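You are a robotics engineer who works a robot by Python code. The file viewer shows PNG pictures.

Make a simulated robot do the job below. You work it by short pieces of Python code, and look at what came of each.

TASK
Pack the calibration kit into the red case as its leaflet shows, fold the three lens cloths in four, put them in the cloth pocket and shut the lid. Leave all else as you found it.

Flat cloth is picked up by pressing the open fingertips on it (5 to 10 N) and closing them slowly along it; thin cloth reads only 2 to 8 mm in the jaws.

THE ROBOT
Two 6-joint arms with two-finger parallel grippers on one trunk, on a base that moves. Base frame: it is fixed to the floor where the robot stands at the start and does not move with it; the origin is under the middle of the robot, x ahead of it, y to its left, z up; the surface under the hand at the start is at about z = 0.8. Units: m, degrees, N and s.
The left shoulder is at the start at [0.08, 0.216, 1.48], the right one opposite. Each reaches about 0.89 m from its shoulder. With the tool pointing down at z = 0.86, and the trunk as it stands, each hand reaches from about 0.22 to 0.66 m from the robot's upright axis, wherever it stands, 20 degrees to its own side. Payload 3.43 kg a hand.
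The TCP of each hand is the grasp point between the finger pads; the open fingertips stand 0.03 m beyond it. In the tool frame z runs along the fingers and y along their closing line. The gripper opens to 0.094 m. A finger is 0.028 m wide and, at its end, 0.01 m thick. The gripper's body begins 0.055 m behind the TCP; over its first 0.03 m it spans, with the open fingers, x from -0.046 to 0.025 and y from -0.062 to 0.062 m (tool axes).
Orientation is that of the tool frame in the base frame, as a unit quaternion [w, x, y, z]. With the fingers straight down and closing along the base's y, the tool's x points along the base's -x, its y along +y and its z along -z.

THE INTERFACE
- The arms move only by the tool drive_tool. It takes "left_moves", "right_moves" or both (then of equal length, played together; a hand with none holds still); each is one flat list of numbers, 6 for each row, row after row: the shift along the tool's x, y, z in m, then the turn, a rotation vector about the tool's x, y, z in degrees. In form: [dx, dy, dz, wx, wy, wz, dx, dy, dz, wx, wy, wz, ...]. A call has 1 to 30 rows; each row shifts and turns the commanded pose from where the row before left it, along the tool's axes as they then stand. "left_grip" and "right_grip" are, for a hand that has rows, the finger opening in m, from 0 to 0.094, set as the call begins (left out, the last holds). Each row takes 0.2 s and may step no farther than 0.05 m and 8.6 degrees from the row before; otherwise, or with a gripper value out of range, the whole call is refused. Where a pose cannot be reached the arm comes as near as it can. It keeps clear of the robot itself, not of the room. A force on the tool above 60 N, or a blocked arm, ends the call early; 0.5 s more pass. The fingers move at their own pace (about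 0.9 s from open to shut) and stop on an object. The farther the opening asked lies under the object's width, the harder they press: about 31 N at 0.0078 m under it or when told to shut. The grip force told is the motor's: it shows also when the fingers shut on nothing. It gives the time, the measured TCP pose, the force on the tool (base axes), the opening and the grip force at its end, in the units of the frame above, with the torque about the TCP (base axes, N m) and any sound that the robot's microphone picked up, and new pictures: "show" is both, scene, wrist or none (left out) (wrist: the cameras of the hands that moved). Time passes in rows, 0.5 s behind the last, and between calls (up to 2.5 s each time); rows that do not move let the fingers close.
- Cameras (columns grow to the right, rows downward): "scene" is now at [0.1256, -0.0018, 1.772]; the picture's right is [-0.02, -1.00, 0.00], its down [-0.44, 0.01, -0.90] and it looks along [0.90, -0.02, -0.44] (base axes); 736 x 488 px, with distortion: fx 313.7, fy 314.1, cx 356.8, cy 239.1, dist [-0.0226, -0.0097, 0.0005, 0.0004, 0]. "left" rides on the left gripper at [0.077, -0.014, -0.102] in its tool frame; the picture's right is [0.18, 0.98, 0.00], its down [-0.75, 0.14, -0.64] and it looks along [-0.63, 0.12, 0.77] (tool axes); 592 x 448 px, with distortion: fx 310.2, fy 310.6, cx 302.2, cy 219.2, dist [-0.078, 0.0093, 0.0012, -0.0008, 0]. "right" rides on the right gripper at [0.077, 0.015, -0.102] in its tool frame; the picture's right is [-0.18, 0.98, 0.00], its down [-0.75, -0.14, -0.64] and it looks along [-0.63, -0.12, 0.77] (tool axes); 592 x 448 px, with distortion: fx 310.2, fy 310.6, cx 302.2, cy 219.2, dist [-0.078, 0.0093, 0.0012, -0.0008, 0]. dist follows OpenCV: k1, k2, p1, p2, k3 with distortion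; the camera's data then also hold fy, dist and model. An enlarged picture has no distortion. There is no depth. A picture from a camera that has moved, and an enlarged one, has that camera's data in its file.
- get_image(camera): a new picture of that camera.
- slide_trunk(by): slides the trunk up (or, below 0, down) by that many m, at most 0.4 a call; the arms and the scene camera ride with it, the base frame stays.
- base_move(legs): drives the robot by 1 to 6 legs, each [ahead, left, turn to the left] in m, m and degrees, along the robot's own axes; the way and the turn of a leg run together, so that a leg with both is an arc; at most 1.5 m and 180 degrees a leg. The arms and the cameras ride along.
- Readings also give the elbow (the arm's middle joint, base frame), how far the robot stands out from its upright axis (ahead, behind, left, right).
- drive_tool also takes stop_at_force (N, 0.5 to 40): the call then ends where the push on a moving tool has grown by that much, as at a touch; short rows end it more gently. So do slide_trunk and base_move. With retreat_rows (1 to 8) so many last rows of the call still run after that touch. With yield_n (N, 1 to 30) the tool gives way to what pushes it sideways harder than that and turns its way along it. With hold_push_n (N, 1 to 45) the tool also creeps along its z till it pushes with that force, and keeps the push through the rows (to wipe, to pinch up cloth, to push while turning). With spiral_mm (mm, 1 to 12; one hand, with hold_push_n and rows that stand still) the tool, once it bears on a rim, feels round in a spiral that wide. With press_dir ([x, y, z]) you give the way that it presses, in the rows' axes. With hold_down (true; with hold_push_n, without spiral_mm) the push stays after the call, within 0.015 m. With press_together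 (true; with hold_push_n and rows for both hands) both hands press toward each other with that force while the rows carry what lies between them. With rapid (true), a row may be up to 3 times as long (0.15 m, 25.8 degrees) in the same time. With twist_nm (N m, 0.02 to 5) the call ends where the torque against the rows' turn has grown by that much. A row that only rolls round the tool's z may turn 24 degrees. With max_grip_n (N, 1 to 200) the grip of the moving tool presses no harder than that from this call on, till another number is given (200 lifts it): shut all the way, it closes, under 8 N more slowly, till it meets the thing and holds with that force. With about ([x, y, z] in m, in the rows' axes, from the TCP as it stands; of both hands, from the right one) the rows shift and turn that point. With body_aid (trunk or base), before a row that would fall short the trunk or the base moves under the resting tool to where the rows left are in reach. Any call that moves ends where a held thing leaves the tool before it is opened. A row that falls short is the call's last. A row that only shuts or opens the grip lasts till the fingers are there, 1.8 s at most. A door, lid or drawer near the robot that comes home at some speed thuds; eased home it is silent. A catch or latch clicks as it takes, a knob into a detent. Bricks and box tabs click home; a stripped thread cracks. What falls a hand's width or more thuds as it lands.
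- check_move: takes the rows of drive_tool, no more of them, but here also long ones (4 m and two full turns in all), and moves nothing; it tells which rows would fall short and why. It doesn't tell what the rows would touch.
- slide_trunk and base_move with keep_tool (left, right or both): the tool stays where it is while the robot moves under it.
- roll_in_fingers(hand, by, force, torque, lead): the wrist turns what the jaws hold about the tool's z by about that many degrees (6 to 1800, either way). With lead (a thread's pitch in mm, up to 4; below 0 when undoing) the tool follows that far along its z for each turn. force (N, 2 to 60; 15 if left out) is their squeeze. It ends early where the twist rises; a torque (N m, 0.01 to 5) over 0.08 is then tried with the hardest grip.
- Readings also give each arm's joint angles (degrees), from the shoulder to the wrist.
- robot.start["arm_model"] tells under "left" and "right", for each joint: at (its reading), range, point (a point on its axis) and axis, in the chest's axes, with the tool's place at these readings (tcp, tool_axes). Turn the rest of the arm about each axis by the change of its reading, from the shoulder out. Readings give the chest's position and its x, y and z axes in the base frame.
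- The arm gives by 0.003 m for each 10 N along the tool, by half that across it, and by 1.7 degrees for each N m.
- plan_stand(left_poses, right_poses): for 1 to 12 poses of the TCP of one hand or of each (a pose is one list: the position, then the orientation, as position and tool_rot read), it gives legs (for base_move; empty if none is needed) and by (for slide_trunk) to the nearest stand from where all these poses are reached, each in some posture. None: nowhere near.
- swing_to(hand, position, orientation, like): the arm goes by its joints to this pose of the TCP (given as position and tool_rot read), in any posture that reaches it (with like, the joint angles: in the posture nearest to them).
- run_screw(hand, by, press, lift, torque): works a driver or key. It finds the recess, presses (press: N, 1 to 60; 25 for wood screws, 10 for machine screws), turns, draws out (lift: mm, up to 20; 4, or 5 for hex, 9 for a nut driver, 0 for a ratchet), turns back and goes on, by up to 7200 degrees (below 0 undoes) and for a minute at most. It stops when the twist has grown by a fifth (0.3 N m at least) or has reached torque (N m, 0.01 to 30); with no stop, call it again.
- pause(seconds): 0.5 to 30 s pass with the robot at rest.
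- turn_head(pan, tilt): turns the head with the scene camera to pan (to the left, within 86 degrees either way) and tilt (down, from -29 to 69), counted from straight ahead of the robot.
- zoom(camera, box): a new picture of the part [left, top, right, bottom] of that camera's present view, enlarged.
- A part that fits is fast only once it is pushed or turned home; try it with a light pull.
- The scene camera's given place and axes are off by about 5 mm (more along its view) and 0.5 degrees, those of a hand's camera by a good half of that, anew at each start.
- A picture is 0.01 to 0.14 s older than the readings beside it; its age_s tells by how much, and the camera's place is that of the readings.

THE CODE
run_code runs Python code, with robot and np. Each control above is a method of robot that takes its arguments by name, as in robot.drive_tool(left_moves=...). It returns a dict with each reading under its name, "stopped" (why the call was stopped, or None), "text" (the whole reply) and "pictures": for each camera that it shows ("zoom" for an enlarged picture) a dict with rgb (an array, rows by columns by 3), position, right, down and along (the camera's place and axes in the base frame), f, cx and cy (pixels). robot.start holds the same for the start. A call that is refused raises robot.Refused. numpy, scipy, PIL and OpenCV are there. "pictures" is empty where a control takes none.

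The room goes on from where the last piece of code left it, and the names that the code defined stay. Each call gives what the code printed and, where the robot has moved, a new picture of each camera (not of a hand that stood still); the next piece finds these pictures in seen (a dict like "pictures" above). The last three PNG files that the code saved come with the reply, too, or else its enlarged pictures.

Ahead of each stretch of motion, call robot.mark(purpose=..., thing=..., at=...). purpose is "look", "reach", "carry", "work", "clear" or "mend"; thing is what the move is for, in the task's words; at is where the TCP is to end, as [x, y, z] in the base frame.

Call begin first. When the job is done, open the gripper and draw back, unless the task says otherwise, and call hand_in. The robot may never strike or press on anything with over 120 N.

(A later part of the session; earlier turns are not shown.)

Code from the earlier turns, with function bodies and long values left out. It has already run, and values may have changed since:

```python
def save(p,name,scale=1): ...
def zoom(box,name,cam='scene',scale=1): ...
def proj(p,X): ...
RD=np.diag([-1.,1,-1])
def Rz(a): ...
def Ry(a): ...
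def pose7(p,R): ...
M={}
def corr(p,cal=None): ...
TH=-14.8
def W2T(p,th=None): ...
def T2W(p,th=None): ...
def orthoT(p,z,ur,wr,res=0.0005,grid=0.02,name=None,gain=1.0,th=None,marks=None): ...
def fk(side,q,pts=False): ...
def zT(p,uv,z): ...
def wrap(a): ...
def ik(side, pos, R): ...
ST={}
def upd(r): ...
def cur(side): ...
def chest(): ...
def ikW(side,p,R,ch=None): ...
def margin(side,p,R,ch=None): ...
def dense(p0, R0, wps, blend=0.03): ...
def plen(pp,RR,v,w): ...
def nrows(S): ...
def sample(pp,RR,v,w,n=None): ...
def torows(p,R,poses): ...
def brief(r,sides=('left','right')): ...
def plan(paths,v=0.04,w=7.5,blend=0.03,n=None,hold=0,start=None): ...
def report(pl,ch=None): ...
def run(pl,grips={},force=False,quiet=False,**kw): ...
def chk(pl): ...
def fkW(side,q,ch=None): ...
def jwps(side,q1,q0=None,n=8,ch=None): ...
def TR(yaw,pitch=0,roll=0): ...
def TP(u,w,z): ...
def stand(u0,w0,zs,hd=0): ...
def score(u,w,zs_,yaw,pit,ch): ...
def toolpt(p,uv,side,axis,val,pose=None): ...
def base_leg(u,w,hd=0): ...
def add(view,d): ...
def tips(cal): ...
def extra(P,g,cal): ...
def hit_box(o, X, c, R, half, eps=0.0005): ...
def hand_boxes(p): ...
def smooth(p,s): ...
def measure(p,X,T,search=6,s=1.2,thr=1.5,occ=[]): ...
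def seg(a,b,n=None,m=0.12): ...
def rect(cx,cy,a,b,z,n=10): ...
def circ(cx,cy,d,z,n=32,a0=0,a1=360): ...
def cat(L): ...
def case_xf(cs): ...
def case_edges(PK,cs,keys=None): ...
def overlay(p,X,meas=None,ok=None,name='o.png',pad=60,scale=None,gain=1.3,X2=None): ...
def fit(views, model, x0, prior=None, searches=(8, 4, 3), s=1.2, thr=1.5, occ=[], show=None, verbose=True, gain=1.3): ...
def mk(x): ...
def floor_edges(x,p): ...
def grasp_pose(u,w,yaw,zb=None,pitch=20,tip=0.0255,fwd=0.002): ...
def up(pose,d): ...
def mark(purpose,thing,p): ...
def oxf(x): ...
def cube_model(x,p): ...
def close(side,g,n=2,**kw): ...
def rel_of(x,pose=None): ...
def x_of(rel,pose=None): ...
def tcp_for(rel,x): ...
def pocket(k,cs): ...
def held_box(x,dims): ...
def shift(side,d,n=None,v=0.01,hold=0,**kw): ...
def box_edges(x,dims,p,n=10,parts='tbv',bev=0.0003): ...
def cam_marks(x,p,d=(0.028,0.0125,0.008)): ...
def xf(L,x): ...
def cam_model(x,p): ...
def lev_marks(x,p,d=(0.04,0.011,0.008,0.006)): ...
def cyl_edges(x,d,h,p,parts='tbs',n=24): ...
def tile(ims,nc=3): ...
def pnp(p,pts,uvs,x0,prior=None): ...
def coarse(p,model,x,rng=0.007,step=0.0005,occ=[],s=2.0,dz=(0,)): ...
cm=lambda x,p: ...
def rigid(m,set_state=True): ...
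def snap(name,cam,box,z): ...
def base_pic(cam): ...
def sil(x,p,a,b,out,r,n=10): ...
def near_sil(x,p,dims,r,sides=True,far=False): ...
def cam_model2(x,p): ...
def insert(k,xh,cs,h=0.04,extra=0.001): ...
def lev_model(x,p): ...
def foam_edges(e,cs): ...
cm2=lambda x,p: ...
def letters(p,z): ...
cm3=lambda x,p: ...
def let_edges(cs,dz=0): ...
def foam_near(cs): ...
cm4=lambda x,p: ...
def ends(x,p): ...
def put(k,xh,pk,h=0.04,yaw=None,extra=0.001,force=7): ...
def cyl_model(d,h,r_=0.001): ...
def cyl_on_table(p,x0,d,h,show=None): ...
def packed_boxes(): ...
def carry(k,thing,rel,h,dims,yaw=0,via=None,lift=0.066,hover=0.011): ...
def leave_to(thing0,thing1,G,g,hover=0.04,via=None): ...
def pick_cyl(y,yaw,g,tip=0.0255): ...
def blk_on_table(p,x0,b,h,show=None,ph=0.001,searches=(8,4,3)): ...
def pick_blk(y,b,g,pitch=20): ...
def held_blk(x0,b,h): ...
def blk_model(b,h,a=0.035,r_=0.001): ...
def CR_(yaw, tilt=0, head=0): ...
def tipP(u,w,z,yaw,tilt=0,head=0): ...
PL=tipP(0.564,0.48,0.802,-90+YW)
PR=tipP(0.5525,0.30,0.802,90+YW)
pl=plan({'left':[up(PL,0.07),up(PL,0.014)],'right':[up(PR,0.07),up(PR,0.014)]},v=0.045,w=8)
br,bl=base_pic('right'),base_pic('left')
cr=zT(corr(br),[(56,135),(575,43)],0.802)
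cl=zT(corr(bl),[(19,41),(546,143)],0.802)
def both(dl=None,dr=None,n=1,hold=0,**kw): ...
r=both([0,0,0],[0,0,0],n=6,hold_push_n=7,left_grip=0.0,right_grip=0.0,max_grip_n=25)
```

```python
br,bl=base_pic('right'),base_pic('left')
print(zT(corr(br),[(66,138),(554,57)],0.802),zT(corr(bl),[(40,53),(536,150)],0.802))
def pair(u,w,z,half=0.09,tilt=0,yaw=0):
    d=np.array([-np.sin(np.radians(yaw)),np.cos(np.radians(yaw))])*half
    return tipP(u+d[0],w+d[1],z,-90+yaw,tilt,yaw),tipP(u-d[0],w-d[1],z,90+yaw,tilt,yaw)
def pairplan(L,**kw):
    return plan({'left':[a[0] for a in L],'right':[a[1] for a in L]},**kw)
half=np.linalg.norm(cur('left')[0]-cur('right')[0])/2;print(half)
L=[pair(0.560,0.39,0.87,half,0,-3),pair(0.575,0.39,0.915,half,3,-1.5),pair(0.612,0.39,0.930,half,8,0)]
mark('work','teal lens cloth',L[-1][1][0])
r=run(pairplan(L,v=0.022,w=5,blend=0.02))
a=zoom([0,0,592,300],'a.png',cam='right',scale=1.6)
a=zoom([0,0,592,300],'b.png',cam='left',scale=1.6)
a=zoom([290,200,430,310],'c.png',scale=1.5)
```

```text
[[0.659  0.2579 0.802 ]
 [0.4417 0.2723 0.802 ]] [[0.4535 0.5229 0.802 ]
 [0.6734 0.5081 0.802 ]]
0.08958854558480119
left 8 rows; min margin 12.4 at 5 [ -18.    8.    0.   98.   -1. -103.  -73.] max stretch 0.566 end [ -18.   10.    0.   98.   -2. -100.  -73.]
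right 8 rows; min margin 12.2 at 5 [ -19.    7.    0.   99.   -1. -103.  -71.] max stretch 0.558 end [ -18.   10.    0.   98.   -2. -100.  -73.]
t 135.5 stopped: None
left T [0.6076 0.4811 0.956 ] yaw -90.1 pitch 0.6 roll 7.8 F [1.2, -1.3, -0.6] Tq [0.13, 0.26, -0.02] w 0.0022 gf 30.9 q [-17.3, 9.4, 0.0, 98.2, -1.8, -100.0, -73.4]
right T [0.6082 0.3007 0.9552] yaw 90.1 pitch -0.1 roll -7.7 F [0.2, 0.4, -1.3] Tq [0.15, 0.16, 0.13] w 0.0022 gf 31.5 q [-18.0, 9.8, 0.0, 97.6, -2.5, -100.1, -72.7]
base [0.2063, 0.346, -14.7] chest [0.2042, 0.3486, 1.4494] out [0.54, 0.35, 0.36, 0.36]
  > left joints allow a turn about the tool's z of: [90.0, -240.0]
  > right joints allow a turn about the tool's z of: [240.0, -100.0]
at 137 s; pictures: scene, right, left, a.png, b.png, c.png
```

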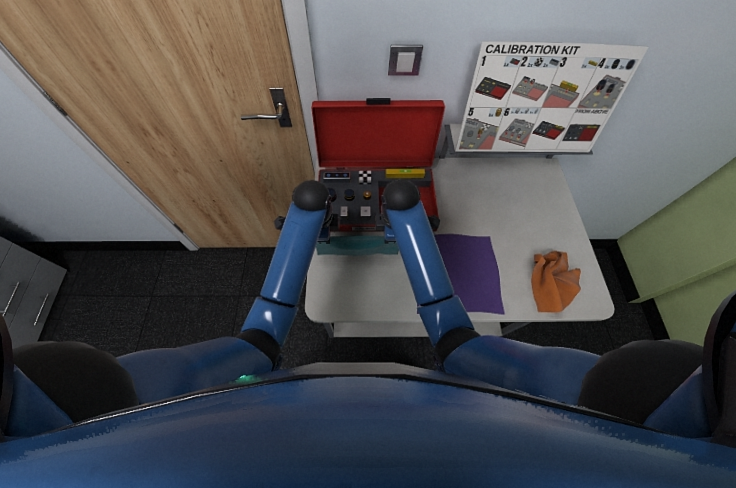

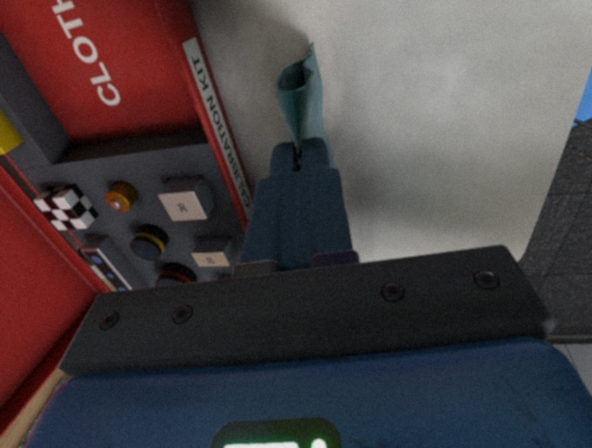

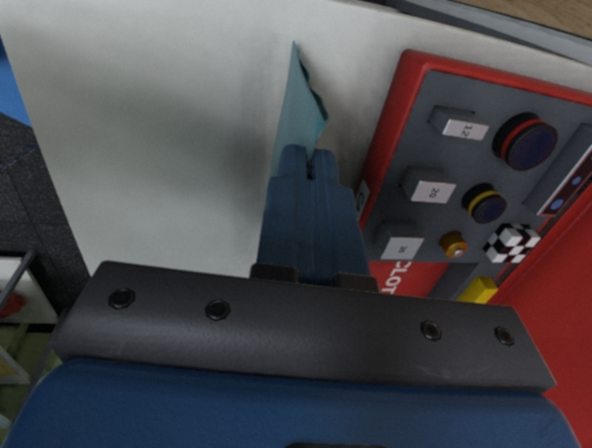

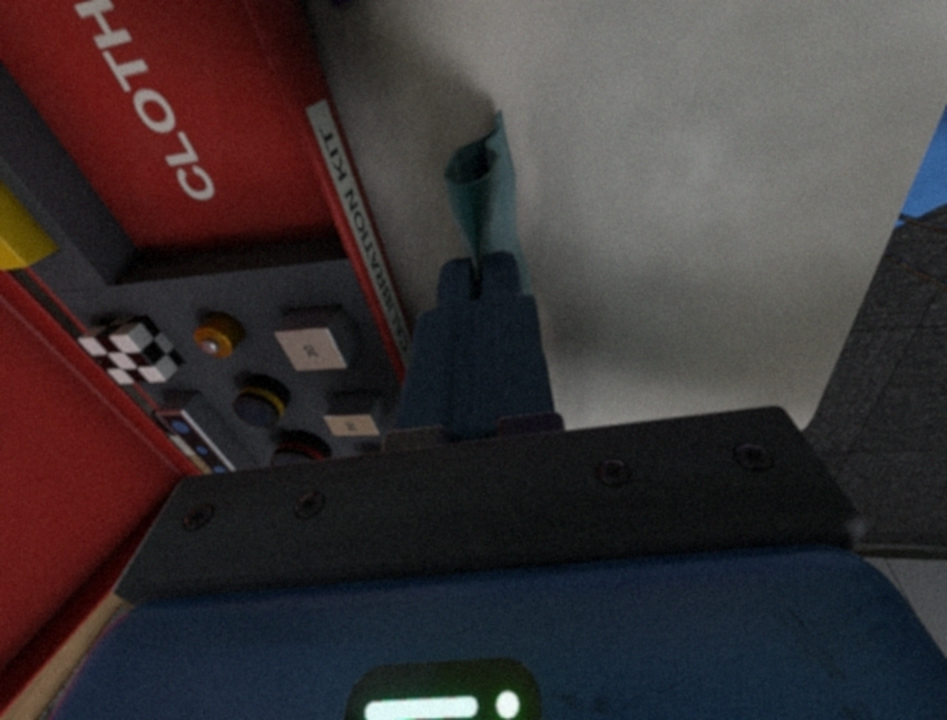

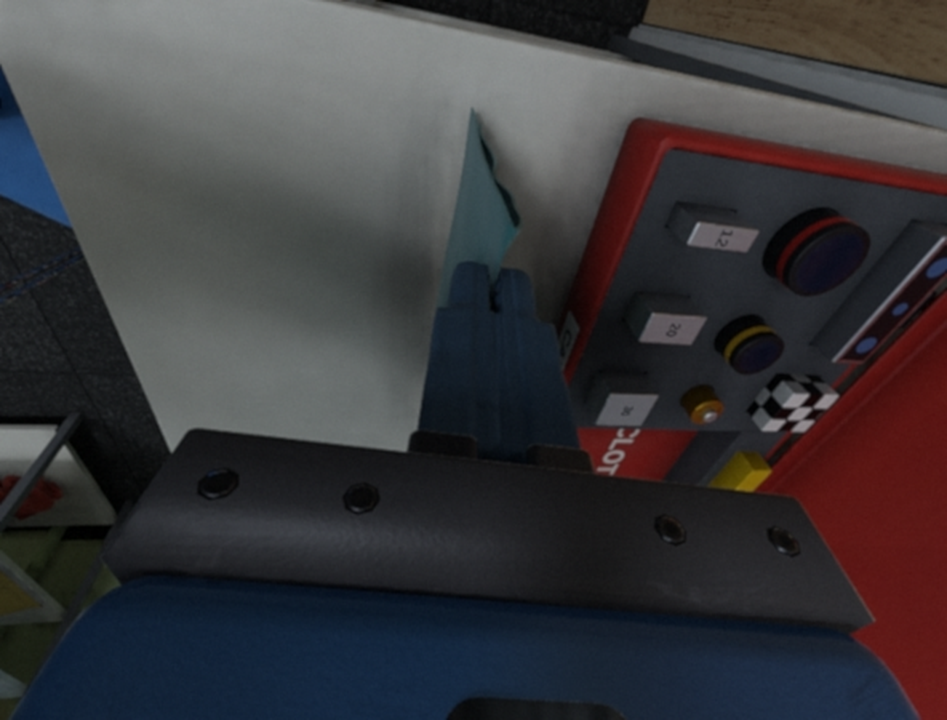

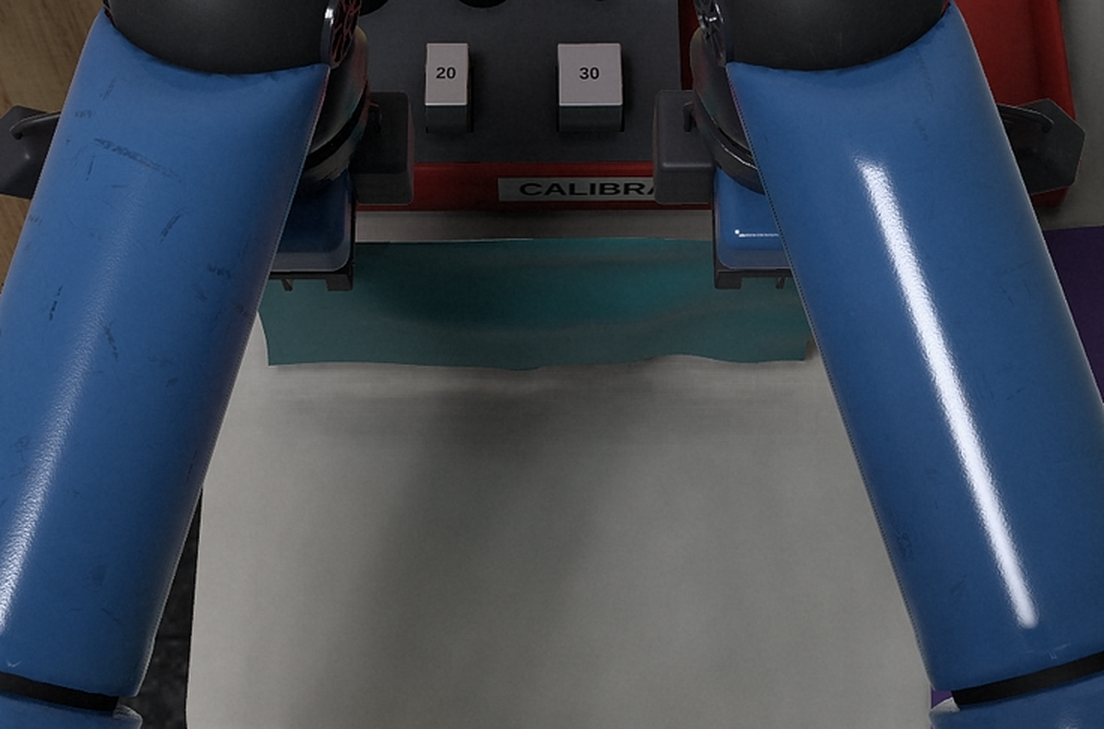

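```python
def lay_pair(u0,w,half,uend,z0=0.930):
    D=u0-uend
    L=[pair(u0-0.17*D,w,0.906,half,13),pair(u0-0.78*D,w,0.832,half,33),pair(uend,w,0.8145,half,40)]
    return L
L=lay_pair(0.612,0.39,half,0.468)
pl=pairplan(L,v=0.02,w=5,blend=0.015); report(pl);chk(pl)
mark('work','teal lens cloth',L[-1][1][0])
r=run(pl)
a=zoom([0,0,592,300],'a.png',cam='right',scale=1.6)
a=zoom([0,0,592,300],'b.png',cam='left',scale=1.6)
a=zoom([290,215,430,325],'c.png',scale=1.5)
```

```text
left 11 rows; min margin 17.2 at 0 [-18.   7.   0. 100.  -3. -98. -73.] max stretch 0.496 end [-44. -25.   0. 101. -35. -51. -29.]
right 11 rows; min margin 17.2 at 0 [-19.   7.   0.  99.  -3. -98. -72.] max stretch 0.498 end [-45. -25.   0. 101. -35. -51. -29.]
every row is in reach
left 11 rows; min margin 17.2 at 0 [-18.   7.   0. 100.  -3. -98. -73.] max stretch 0.496 end [-44. -25.   0. 101. -35. -51. -29.]
right 11 rows; min margin 17.2 at 0 [-19.   7.   0.  99.  -3. -98. -72.] max stretch 0.498 end [-45. -25.   0. 101. -35. -51. -29.]
t 139.5 stopped: None
left T [0.4491 0.4798 0.8375] yaw -90.2 pitch -0.2 roll 39.8 F [-0.2, 0.6, 1.1] Tq [-0.04, 0.25, -0.22] w 0.0022 gf 31.5 q [-44.2, -25.1, 0.0, 101.5, -35.0, -51.3, -29.7]
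right T [0.4485 0.3    0.8376] yaw 90.1 pitch 0.1 roll -39.9 F [3.3, 0.6, -2.8] Tq [-0.06, 0.33, 0.11] w 0.0022 gf 30.7 q [-44.4, -25.1, 0.0, 101.5, -35.0, -51.1, -29.4]
base [0.2063, 0.346, -14.7] chest [0.2046, 0.3486, 1.4494] out [0.37, 0.35, 0.37, 0.38]
  > left joints allow a turn about the tool's z of: [140.0, -200.0]
  > right joints allow a turn about the tool's z of: [200.0, -140.0]
at 139 s; pictures: scene, right, left, a.png, b.png, c.png
```

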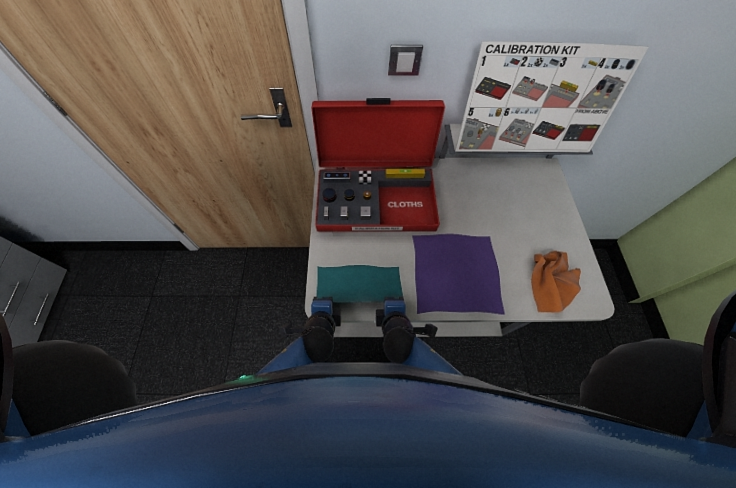

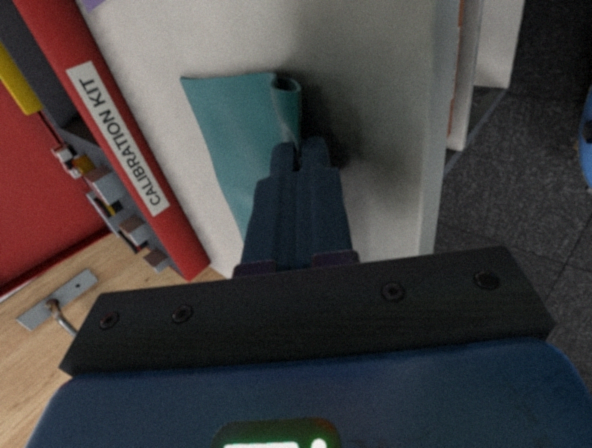

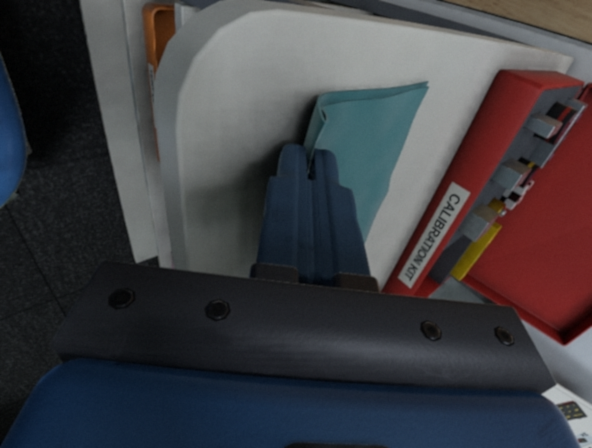

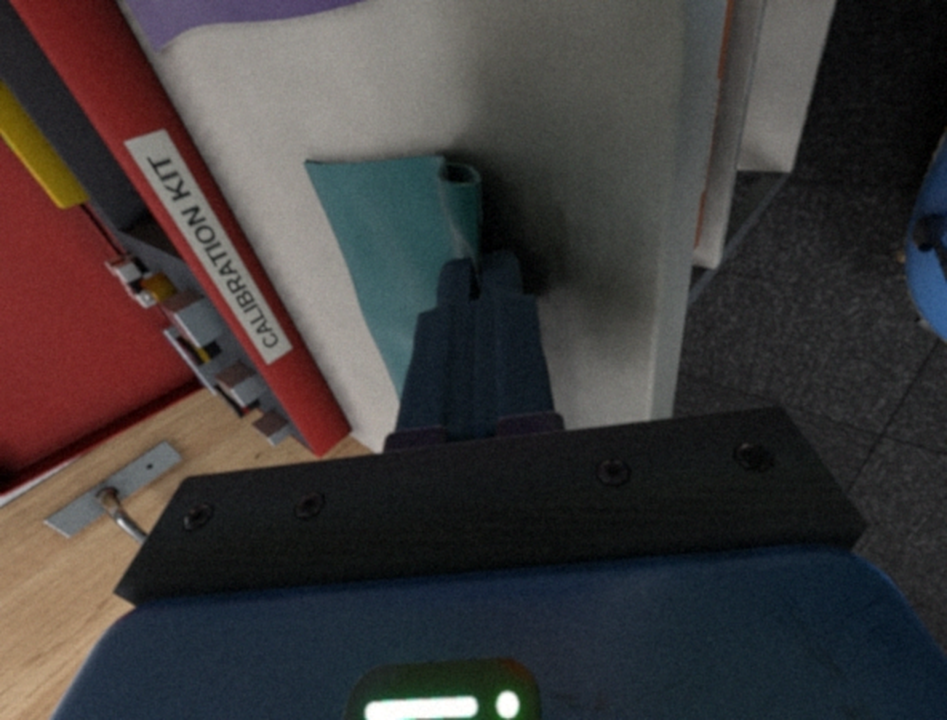

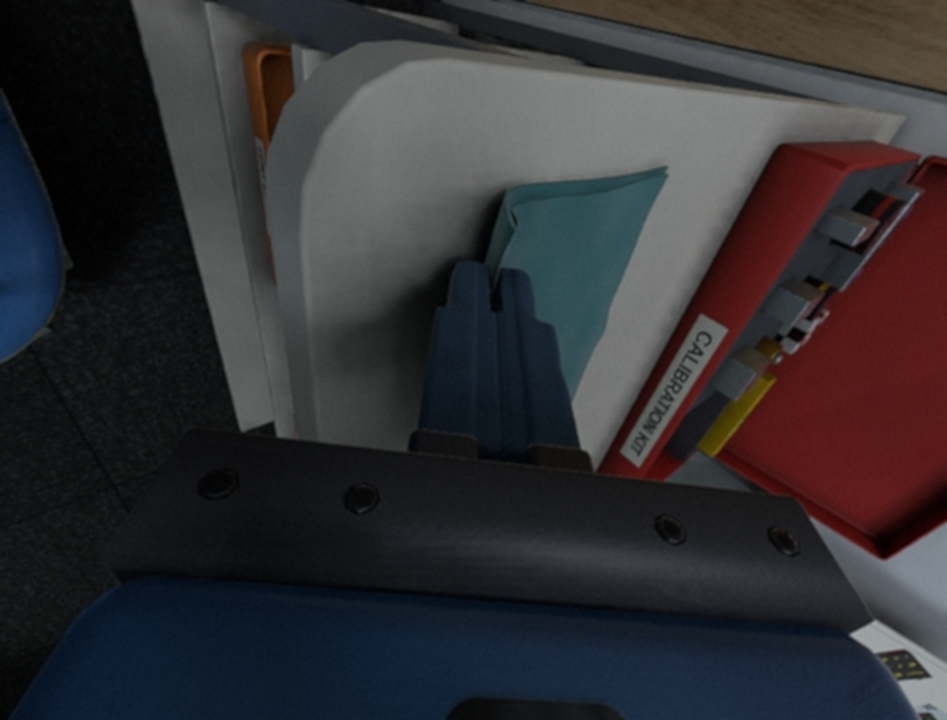

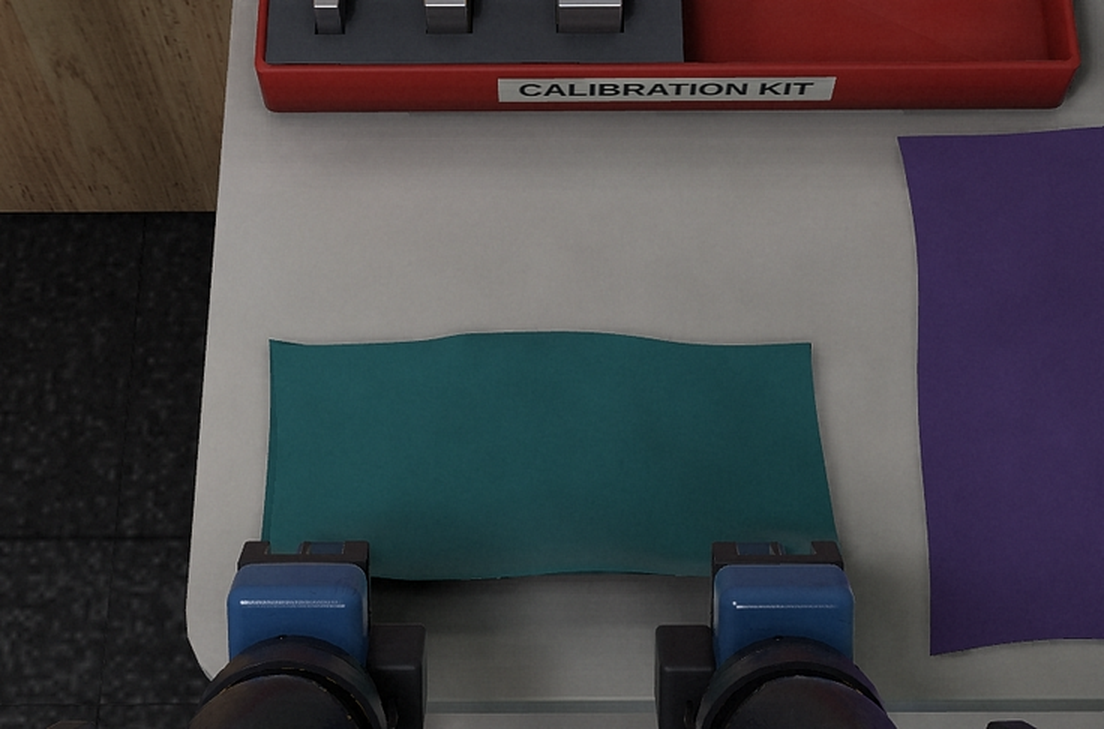

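```python
def pairV(u,w,z,half=0.04,tilt=0,yaw=0,V=11):
    out=[]
    for sg in(1,-1):
        R=Rz(TH+yaw)@Ry(-tilt)@Rz(-90*sg)@Ry(-V)@RD
        tip=TP(u,w,z)+Rz(TH+yaw)@np.array([0,sg*half,0])
        out.append((tip-0.03*R[:,2],R))
    return out
def segd(a,b,c,d):
    t=np.linspace(0,1,15)[:,None]; A=a+(b-a)*t;B=c+(d-c)*t
    return np.linalg.norm(A[:,None]-B[None],axis=2).min()
def arm_caps(side,p,R,ch):
    q,d=ikW(side,p,R,ch); _,_,o=fk(side,q,True); c,C=ch; o=o@C.T+c
    cam=p+R@np.array([0.08,0,-0.105])
    return {'up':(o[1],o[3],0.055),'fo':(o[3],o[5],0.042),'wr':(o[5],p-R[:,2]*0.13,0.046),'bo':(p-R[:,2]*0.085+R[:,1]*0.03,p-R[:,2]*0.085-R[:,1]*0.03,0.033),'cam':(cam,p-R[:,2]*0.13,0.025)}
def clear(PP,ch):
    A=arm_caps('left',*PP[0],ch);B=arm_caps('right',*PP[1],ch)
    return min((segd(a[0],a[1],b[0],b[1])-a[2]-b[2],i+'-'+j) for i,a in A.items() for j,b in B.items())
def ev(PP,ch):
    ml,dl,ql=margin('left',*PP[0],ch);mr,dr,qr=margin('right',*PP[1],ch);c=clear(PP,ch)
    return '%.0f/%.2f/%.0f'%(min(ml,mr),max(dl,dr),c[0]*1000)
for u0,w0,zs in[(0.15,0.23,1.41),(0.17,0.23,1.45),(0.17,0.25,1.45),(0.15,0.25,1.43),(0.18,0.25,1.43)]:
    ch=stand(u0,w0,zs)
    S=[('t2',pairV(0.52,0.39,0.805,yaw=90)),('t2h',pairV(0.52,0.39,0.85,yaw=90)),('t2up',pairV(0.53,0.38,0.92,yaw=80)),('mid',pairV(0.68,0.31,0.975,yaw=45,tilt=8)),('over',pairV(0.852,0.231,0.975,tilt=15)),('in',pairV(0.852,0.231,0.92,tilt=18)),('fin',pairV(0.745,0.231,0.82,tilt=22)),
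       ('p1',pair(0.556,0.095,0.802)),('p1top',pair(0.66,0.07,0.93,tilt=10)),('p1end',pair(0.52,0.07,0.8145,tilt=40)),('p2',pairV(0.57,0.07,0.805,yaw=-90)),('p2up',pairV(0.58,0.08,0.92,yaw=-80))]
    print(u0,w0,zs,' | '.join(n+' '+ev(PP,ch) for n,PP in S))
```

```text
0.15 0.23 1.41 t2 26/0.65/36 | t2h 17/0.62/33 | t2up 4/0.58/43 | mid 5/0.57/49 | over 28/0.62/49 | in 39/0.63/49 | fin 49/0.59/49 | p1 20/0.56/88 | p1top 9/0.54/88 | p1end 34/0.52/87 | p2 23/0.68/38 | p2up 8/0.62/38
0.17 0.23 1.45 t2 34/0.66/44 | t2h 23/0.64/38 | t2up 10/0.59/47 | mid 11/0.57/49 | over 31/0.61/49 | in 43/0.63/49 | fin 55/0.60/49 | p1 27/0.58/88 | p1top 16/0.55/88 | p1end 33/0.55/86 | p2 11/0.69/49 | p2up 13/0.62/42
0.17 0.25 1.45 t2 31/0.65/39 | t2h 21/0.62/34 | t2up 8/0.58/44 | mid 11/0.56/49 | over 31/0.62/49 | in 42/0.63/49 | fin 55/0.60/49 | p1 27/0.59/88 | p1top 16/0.56/88 | p1end 34/0.56/79 | p2 11/0.70/49 | p2up 16/0.63/45
0.15 0.25 1.43 t2 28/0.65/35 | t2h 19/0.62/30 | t2up 6/0.58/41 | mid 9/0.57/49 | over 30/0.63/49 | in 41/0.64/49 | fin 52/0.60/49 | p1 24/0.58/88 | p1top 13/0.56/88 | p1end 35/0.55/81 | p2 11/0.70/47 | p2up 14/0.64/43
0.18 0.25 1.43 t2 25/0.63/37 | t2h 16/0.61/34 | t2up 4/0.56/44 | mid 7/0.55/49 | over 26/0.60/49 | in 37/0.62/49 | fin 50/0.58/49 | p1 24/0.57/88 | p1top 12/0.54/88 | p1end 31/0.54/76 | p2 11/0.68/49 | p2up 11/0.62/45
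at 139 s; pictures: none, as the robot has not moved
```

```python
def let_go(thing,g=0.013,back=0.03,rise=0.03):
    (pl_,Rl),(pr_,Rr)=cur('left'),cur('right')
    mark('clear',thing,pr_-back*Rr[:,2]+[0,0,rise])
    pl=plan({s:[(p-back*R[:,2],R),(p-back*R[:,2]+[0,0,rise],R)] for s,(p,R) in(('left',(pl_,Rl)),('right',(pr_,Rr)))},v=0.02,blend=0.01)
    both([0,0,0],[0,0,0],n=1,left_grip=g,right_grip=g)
    return run(pl)
r=let_go('teal lens cloth')
mark('reach','teal lens cloth',TP(0.56,0.39,0.835))
r=upd(robot.base_move(legs=[base_leg(0.17,0.225)])); brief(r)
snap('s','scene',[240,200,400,360],5)
orthoT(corr(M['s']),0.803,(0.40,0.72),(0.2,0.56),res=0.0004,grid=0.02,name='a.png',gain=1.4);
```

```text
left 4 rows; min margin 33.2 at 3 [-49. -29.   0. 114. -34. -60. -31.] max stretch 0.480 end [-49. -29.   0. 114. -34. -60. -31.]
right 4 rows; min margin 33.2 at 3 [-49. -29.   0. 114. -34. -60. -30.] max stretch 0.480 end [-49. -29.   0. 114. -34. -60. -30.]
t 141.4 stopped: None
left T [0.4289 0.4801 0.8908] yaw -90.2 pitch -0.2 roll 39.7 F [0.0, -0.2, 0.8] Tq [0.06, 0.09, -0.04] w 0.0132 gf 0.1 q [-48.9, -29.5, 0.0, 114.0, -33.7, -60.6, -30.6]
right T [0.429  0.2996 0.8904] yaw 90.2 pitch 0.1 roll -39.8 F [2.5, 0.0, -4.4] Tq [0.04, 0.17, 0.0] w 0.0132 gf 0.0 q [-49.0, -29.5, 0.0, 113.9, -33.6, -60.3, -30.4]
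base [0.2063, 0.346, -14.7] chest [0.2046, 0.3486, 1.4494] out [0.35, 0.35, 0.4, 0.4]
  > left joints allow a turn about the tool's z of: [140.0, -200.0]
  > right joints allow a turn about the tool's z of: [200.0, -140.0]
t 143.0 stopped: None
left T [0.4882 0.3197 0.8906] yaw -90.0 pitch 0.0 roll 39.8 F [0.9, -0.4, 1.6] Tq [0.11, 0.26, -0.1] w 0.0132 gf 0.1 q [-48.9, -29.5, 0.0, 113.9, -33.7, -60.5, -30.6]
right T [0.4884 0.1398 0.8915] yaw 90.4 pitch -0.3 roll -40.0 F [2.3, -1.4, -2.8] Tq [0.13, 0.3, 0.2] w 0.0132 gf 0.1 q [-49.2, -29.4, 0.0, 113.8, -33.9, -60.5, -30.3]
base [0.2205, 0.1733, -15.0] chest [0.2203, 0.1804, 1.4494] out [0.35, 0.38, 0.4, 0.4]
at 143 s; pictures: scene, right, left, a.png
```

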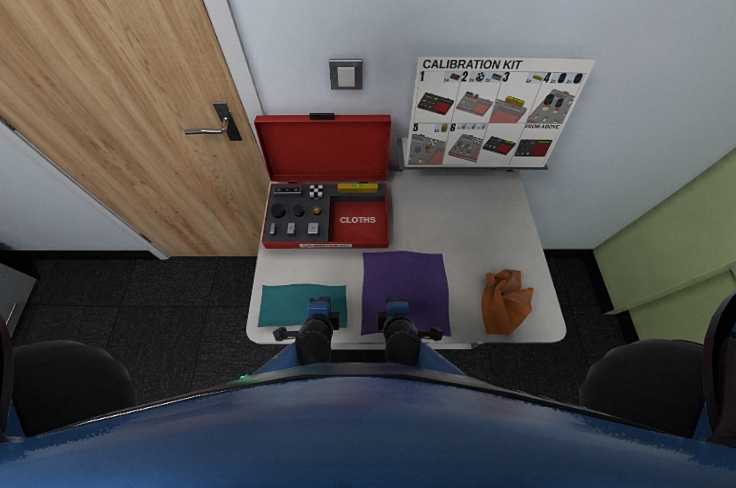

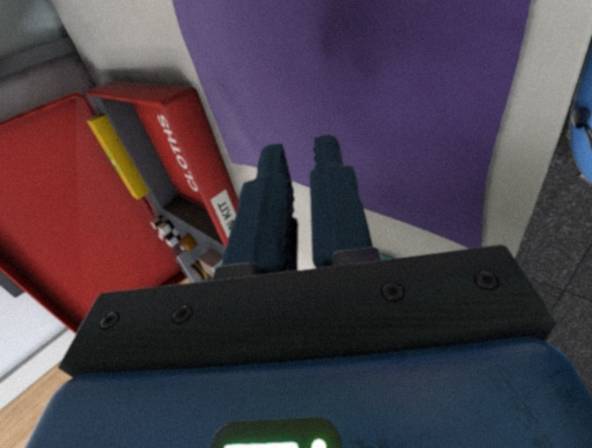

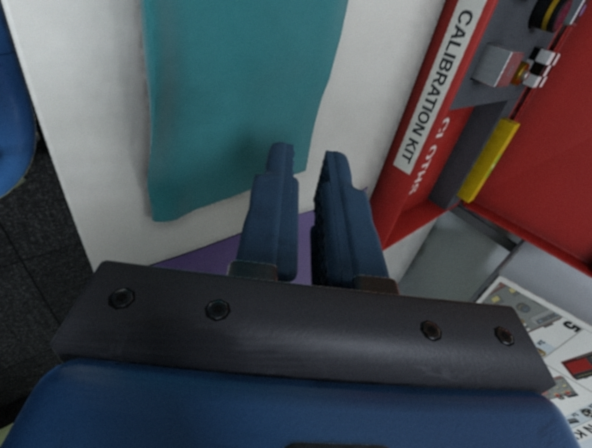

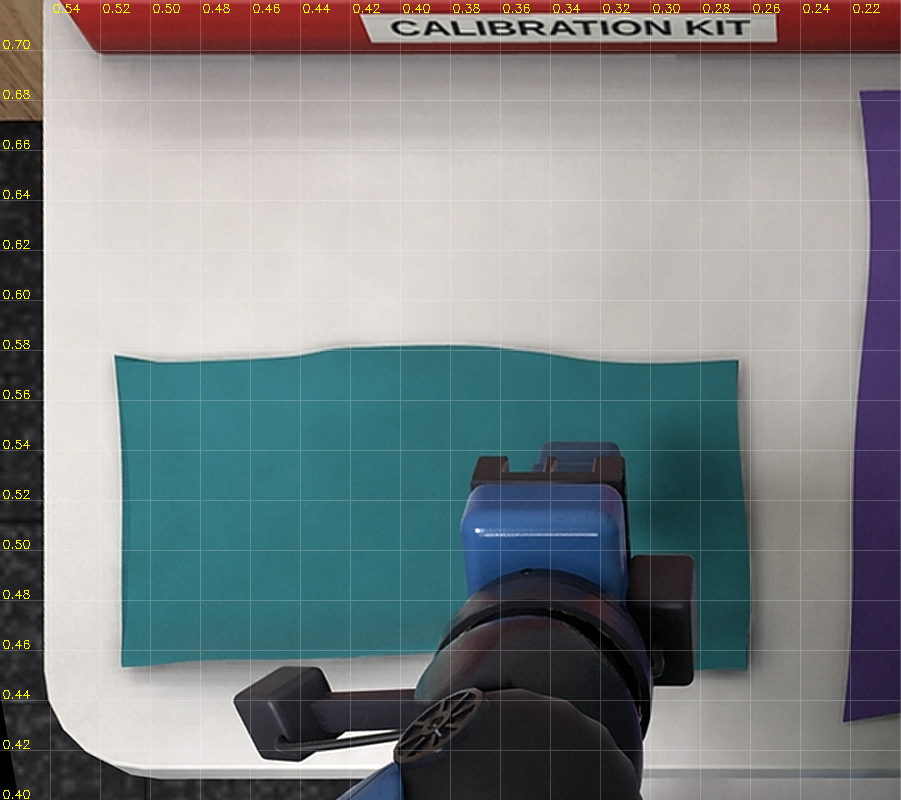

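```python
def pair_path(keys,n=6):
    # keys: (u,w,z,half,tilt,yaw,V); linear in these parameters
    K=np.array(keys,float);L=[]
    for a,b in zip(K[:-1],K[1:]):
        for t in np.arange(1,n+1)/n: L.append(pairV(*(a+(b-a)*t)))
    return L
def pair_state():
    (a,Ra),(b,Rb)=cur('left'),cur('right'); ta=W2T(a+0.03*Ra[:,2]);tb=W2T(b+0.03*Rb[:,2])
    c=(ta+tb)/2;d=ta-tb;yaw=np.degrees(np.arctan2(-d[0],d[1]))
    za=Rz(-TH-yaw)@Ra[:,2];zb=Rz(-TH-yaw)@Rb[:,2];zm=za+zb
    return [c[0],c[1],c[2],np.hypot(*d[:2])/2,np.degrees(np.arctan2(zm[0],-zm[2])),yaw,np.degrees(np.arcsin((zb[1]-za[1])/2))]
def pclear(pl):
    c=[clear((a,b),chest()) for a,b in zip(pl['left'],pl['right'])]; i=int(np.argmin([x[0] for x in c])); print('arm clearance',round(c[i][0],3),c[i][1],'row',i)
k0=pair_state();print(np.array(k0))
K=[k0,(0.53,0.33,0.85,0.06,12,55,8),(0.52,0.388,0.835,0.042,0,91.5,11),(0.52,0.388,0.816,0.040,0,91.5,11)]
pl=pairplan(pair_path(K),v=0.04,w=8,blend=0.015);report(pl);pclear(pl);chk(pl)
```

```text
[ 0.5076  0.2297  0.868   0.09   39.9125  0.0715 -0.069 ]
left 15 rows; min margin 30.9 at 6 [-36. -25.   0. 116. -16. -82. -10.] max stretch 0.448 end [-17. -25.   0. 111.  -4. -76.  20.]
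right 15 rows; min margin 25.6 at 12 [ -43.   25.    0.   60.   10.  -89. -131.] max stretch 0.657 end [ -46.   31.    0.   45.    8.  -84. -136.]
arm clearance 0.039 wr-fo row 14
every row is in reach
at 143 s; pictures: scene
```

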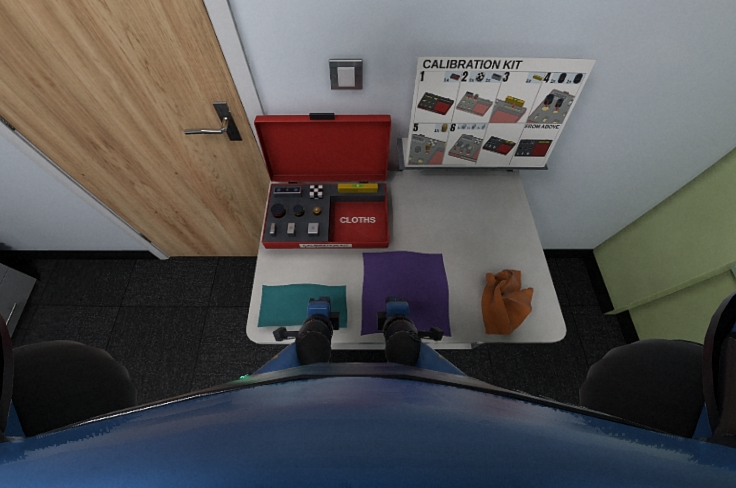

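```python
for hf,V in((0.036,11),(0.032,11),(0.028,11),(0.04,8),(0.04,6)):
    K2=K[:-1]+[(0.52,0.388,0.816,hf,0,91.5,V)]
    print(hf,V,end=' ');chk(pairplan(pair_path(K2),v=0.04,w=8,blend=0.015))
sS=corr(M['s'])
def o2w(c,r_): return TP(0.72-r_*0.0004,0.56-c*0.0004,0.803)
for nm,(c,r_) in(('block far inner',(696,557)),('block near inner',(694,684))):
    uv=proj(sS,o2w(c,r_))[0]
    for zz in(-0.08,-0.1,-0.12,-0.14): print(nm,zz,toolpt(sS,uv,'left',2,zz))
```

```text
0.036 11 every row is in reach
0.032 11 every row is in reach
0.028 11 every row is in reach
0.04 8 every row is in reach
0.04 6 every row is in reach
block far inner -0.08 [-0.0477  0.0221 -0.08  ]
block far inner -0.1 [-0.049   0.0314 -0.1   ]
block far inner -0.12 [-0.0503  0.0408 -0.12  ]
block far inner -0.14 [-0.0515  0.0501 -0.14  ]
block near inner -0.08 [-0.0453 -0.0239 -0.08  ]
block near inner -0.1 [-0.0466 -0.0132 -0.1   ]
block near inner -0.12 [-0.048  -0.0025 -0.12  ]
block near inner -0.14 [-0.0493  0.0082 -0.14  ]
at 143 s; pictures: scene
```

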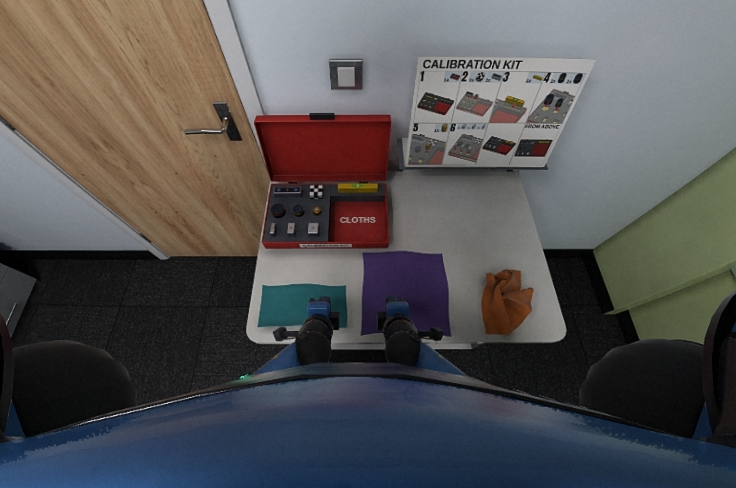

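```python
K=[k0,(0.53,0.33,0.85,0.063,12,55,7),(0.52,0.388,0.835,0.046,0,91.5,7.5),(0.52,0.388,0.818,0.044,0,91.5,7.5)]
pl=pairplan(pair_path(K),v=0.04,w=8,blend=0.015);pclear(pl)
mark('reach','teal lens cloth',pl['right'][-1][0])
r=run(pl,{'left':0.05,'right':0.05});print(np.array(pair_state()))
a=zoom([250,200,410,340],'c.png',scale=1.5)
```

```text
arm clearance 0.024 wr-fo row 14
left 15 rows; min margin 29.6 at 10 [-25. -23.   0. 115.  -8. -85.   5.] max stretch 0.449 end [-17. -23.   0. 111.  -3. -81.  18.]
right 15 rows; min margin 26.6 at 11 [ -41.   19.    0.   70.    9.  -88. -125.] max stretch 0.649 end [ -47.   29.    0.   49.    6.  -84. -135.]
t 146.5 stopped: None
left T [0.4743 0.3835 0.8478] yaw 1.6 pitch 7.2 roll 0.3 F [1.6, 0.1, 1.3] Tq [0.09, 0.46, -0.14] w 0.0502 gf 0.1 q [-16.6, -23.1, 0.0, 110.7, -2.5, -80.7, 18.4]
right T [0.5701 0.3857 0.8479] yaw -178.4 pitch 7.6 roll -0.4 F [0.3, -0.2, -0.1] Tq [0.13, 0.1, 0.1] w 0.0502 gf 0.1 q [-47.2, 28.9, 0.0, 49.7, 5.7, -83.7, -135.4]
base [0.2221, 0.1743, -14.9] chest [0.2214, 0.1748, 1.4494] out [0.52, 0.38, 0.35, 0.35]
  > left joints allow a turn about the tool's z of: [190.0, -150.0]
  > right joints allow a turn about the tool's z of: [300.0, -30.0]
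[ 0.5221  0.3848  0.8181  0.0441  0.3261 91.3665  7.3985]
at 146 s; pictures: scene, right, left, c.png
```

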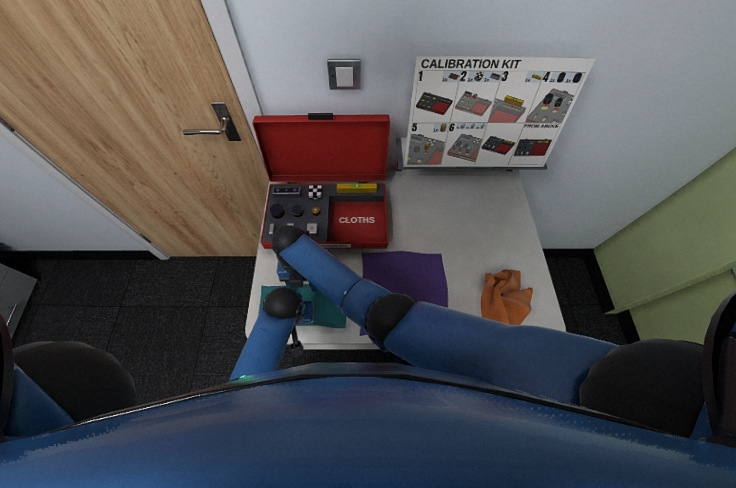

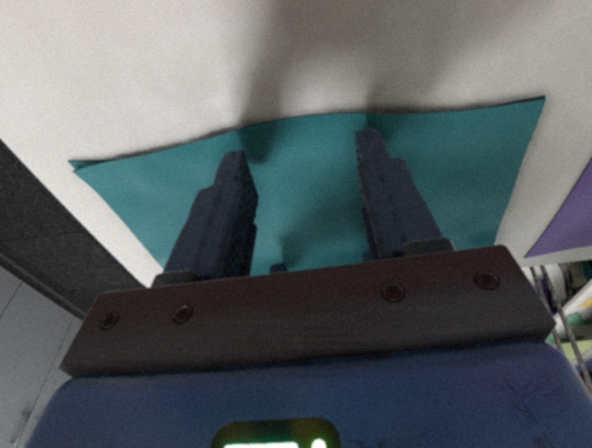

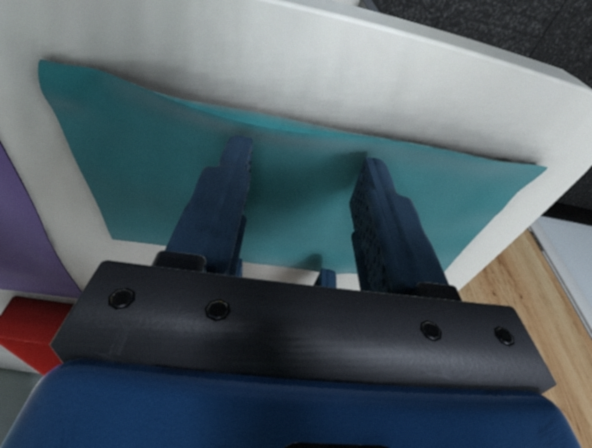

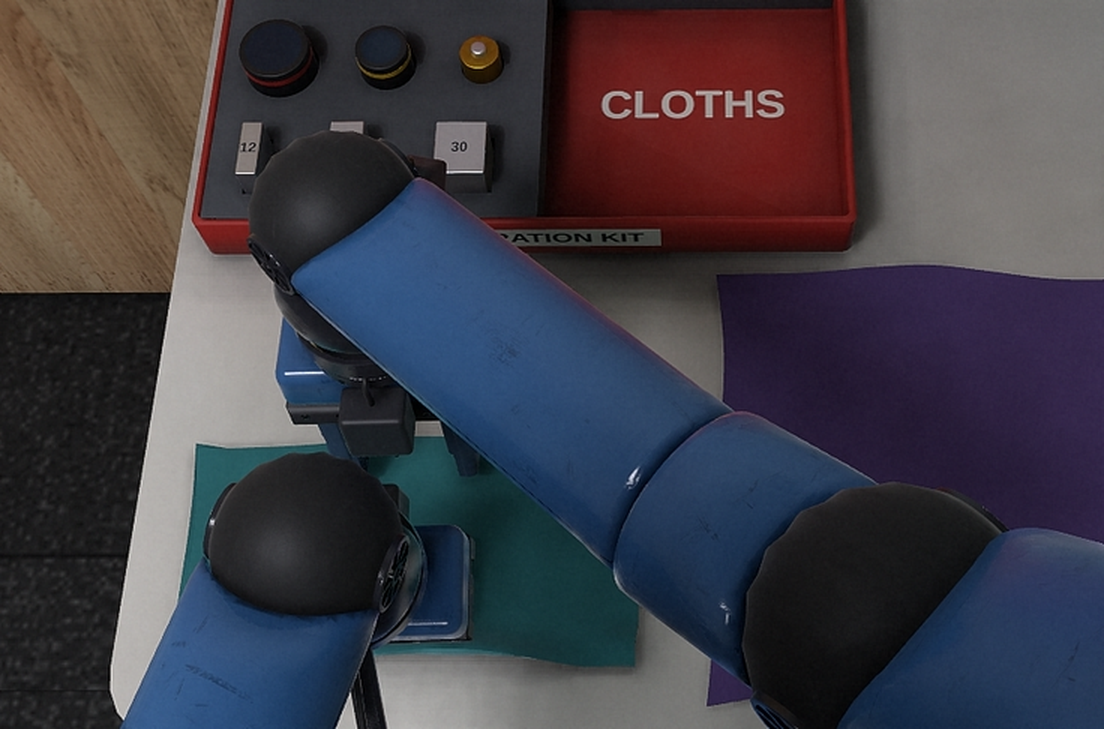

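```python
br,bl=base_pic('right'),base_pic('left')
cr=zT(corr(br),[(71,165),(546,97)],0.803);cl=zT(corr(bl),[(40,61),(546,168)],0.805)
print(cr,cr.mean(0),cl,cl.mean(0))
print('edge far',zT(corr(br),(300,114),0.803),'crease',zT(corr(bl),(310,123),0.806))
```

```text
[[0.5782 0.5158 0.803 ]
 [0.579  0.2656 0.803 ]] [0.5786 0.3907 0.803 ] [[0.4515 0.2611 0.805 ]
 [0.4545 0.5135 0.805 ]] [0.453  0.3873 0.805 ]
edge far [0.586  0.3843 0.803 ] crease [0.4579 0.3815 0.806 ]
at 146 s; pictures: none, as the robot has not moved
```

```python
def go_pair(keys,n=6,grips={},v=0.02,w=5,blend=0.015,**kw):
    pl=pairplan(pair_path([pair_state()]+list(keys),n),v=v,w=w,blend=blend);pclear(pl)
    return run(pl,grips,**kw)
def press_pinch(f=7):
    r=both([0,0,0],[0,0,0],n=4,hold_push_n=f); print('press',ST['left_ft_force'],ST['right_ft_force'],np.array(pair_state()))
    r=both([0,0,0],[0,0,0],n=6,hold_push_n=f,left_grip=0.0,right_grip=0.0,max_grip_n=25); brief(r)
def pics(box=[270,200,430,330]):
    zoom([0,0,592,300],'a.png',cam='right',scale=1.6);zoom([0,0,592,300],'b.png',cam='left',scale=1.6);zoom(box,'c.png',scale=1.5)
mark('work','teal lens cloth',pairV(0.5215,0.389,0.805,0.041,0,91.5,7.5)[1][0])
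go_pair([(0.5215,0.389,0.8075,0.041,0,91.5,7.5)],v=0.008,quiet=True)
press_pinch()
pics([250,230,390,345])
```

```text
arm clearance 0.022 wr-fo row 1
left 2 rows; min margin 35.4 at 0 [-16. -23.   0. 110.  -2. -80.  18.] max stretch 0.459 end [-15. -23.   0. 108.  -2. -79.  17.]
right 2 rows; min margin 32.8 at 0 [ -48.   30.    0.   48.    6.  -82. -135.] max stretch 0.656 end [ -48.   30.    0.   45.    5.  -81. -135.]
press [-0.4, -0.7, 3.6] [0.9, -2.5, 7.3] [ 0.5207  0.3893  0.8048  0.0408 -0.0749 91.9201  7.6459]
t 151.7 stopped: None
left T [0.4764 0.3877 0.8338] yaw 1.4 pitch 8.1 roll -0.1 F [0.8, -1.6, 6.9] Tq [0.03, 0.21, -0.19] w 0.0031 gf 31.0 q [-15.0, -22.8, 0.0, 107.8, -2.2, -77.3, 16.8]
right T [0.5648 0.3913 0.8337] yaw -178.7 pitch 7.4 roll 0.1 F [-0.2, -0.7, 9.2] Tq [0.19, 0.32, 0.0] w 0.0095 gf 24.2 q [-48.1, 31.0, 0.0, 43.4, 5.4, -79.6, -134.5]
base [0.2221, 0.1743, -14.9] chest [0.2193, 0.1749, 1.4495] out [0.51, 0.38, 0.35, 0.35]
  > left joints allow a turn about the tool's z of: [170.0, -150.0]
  > right joints allow a turn about the tool's z of: [150.0, -30.0]
at 152 s; pictures: scene, right, left, a.png, b.png, c.png
```

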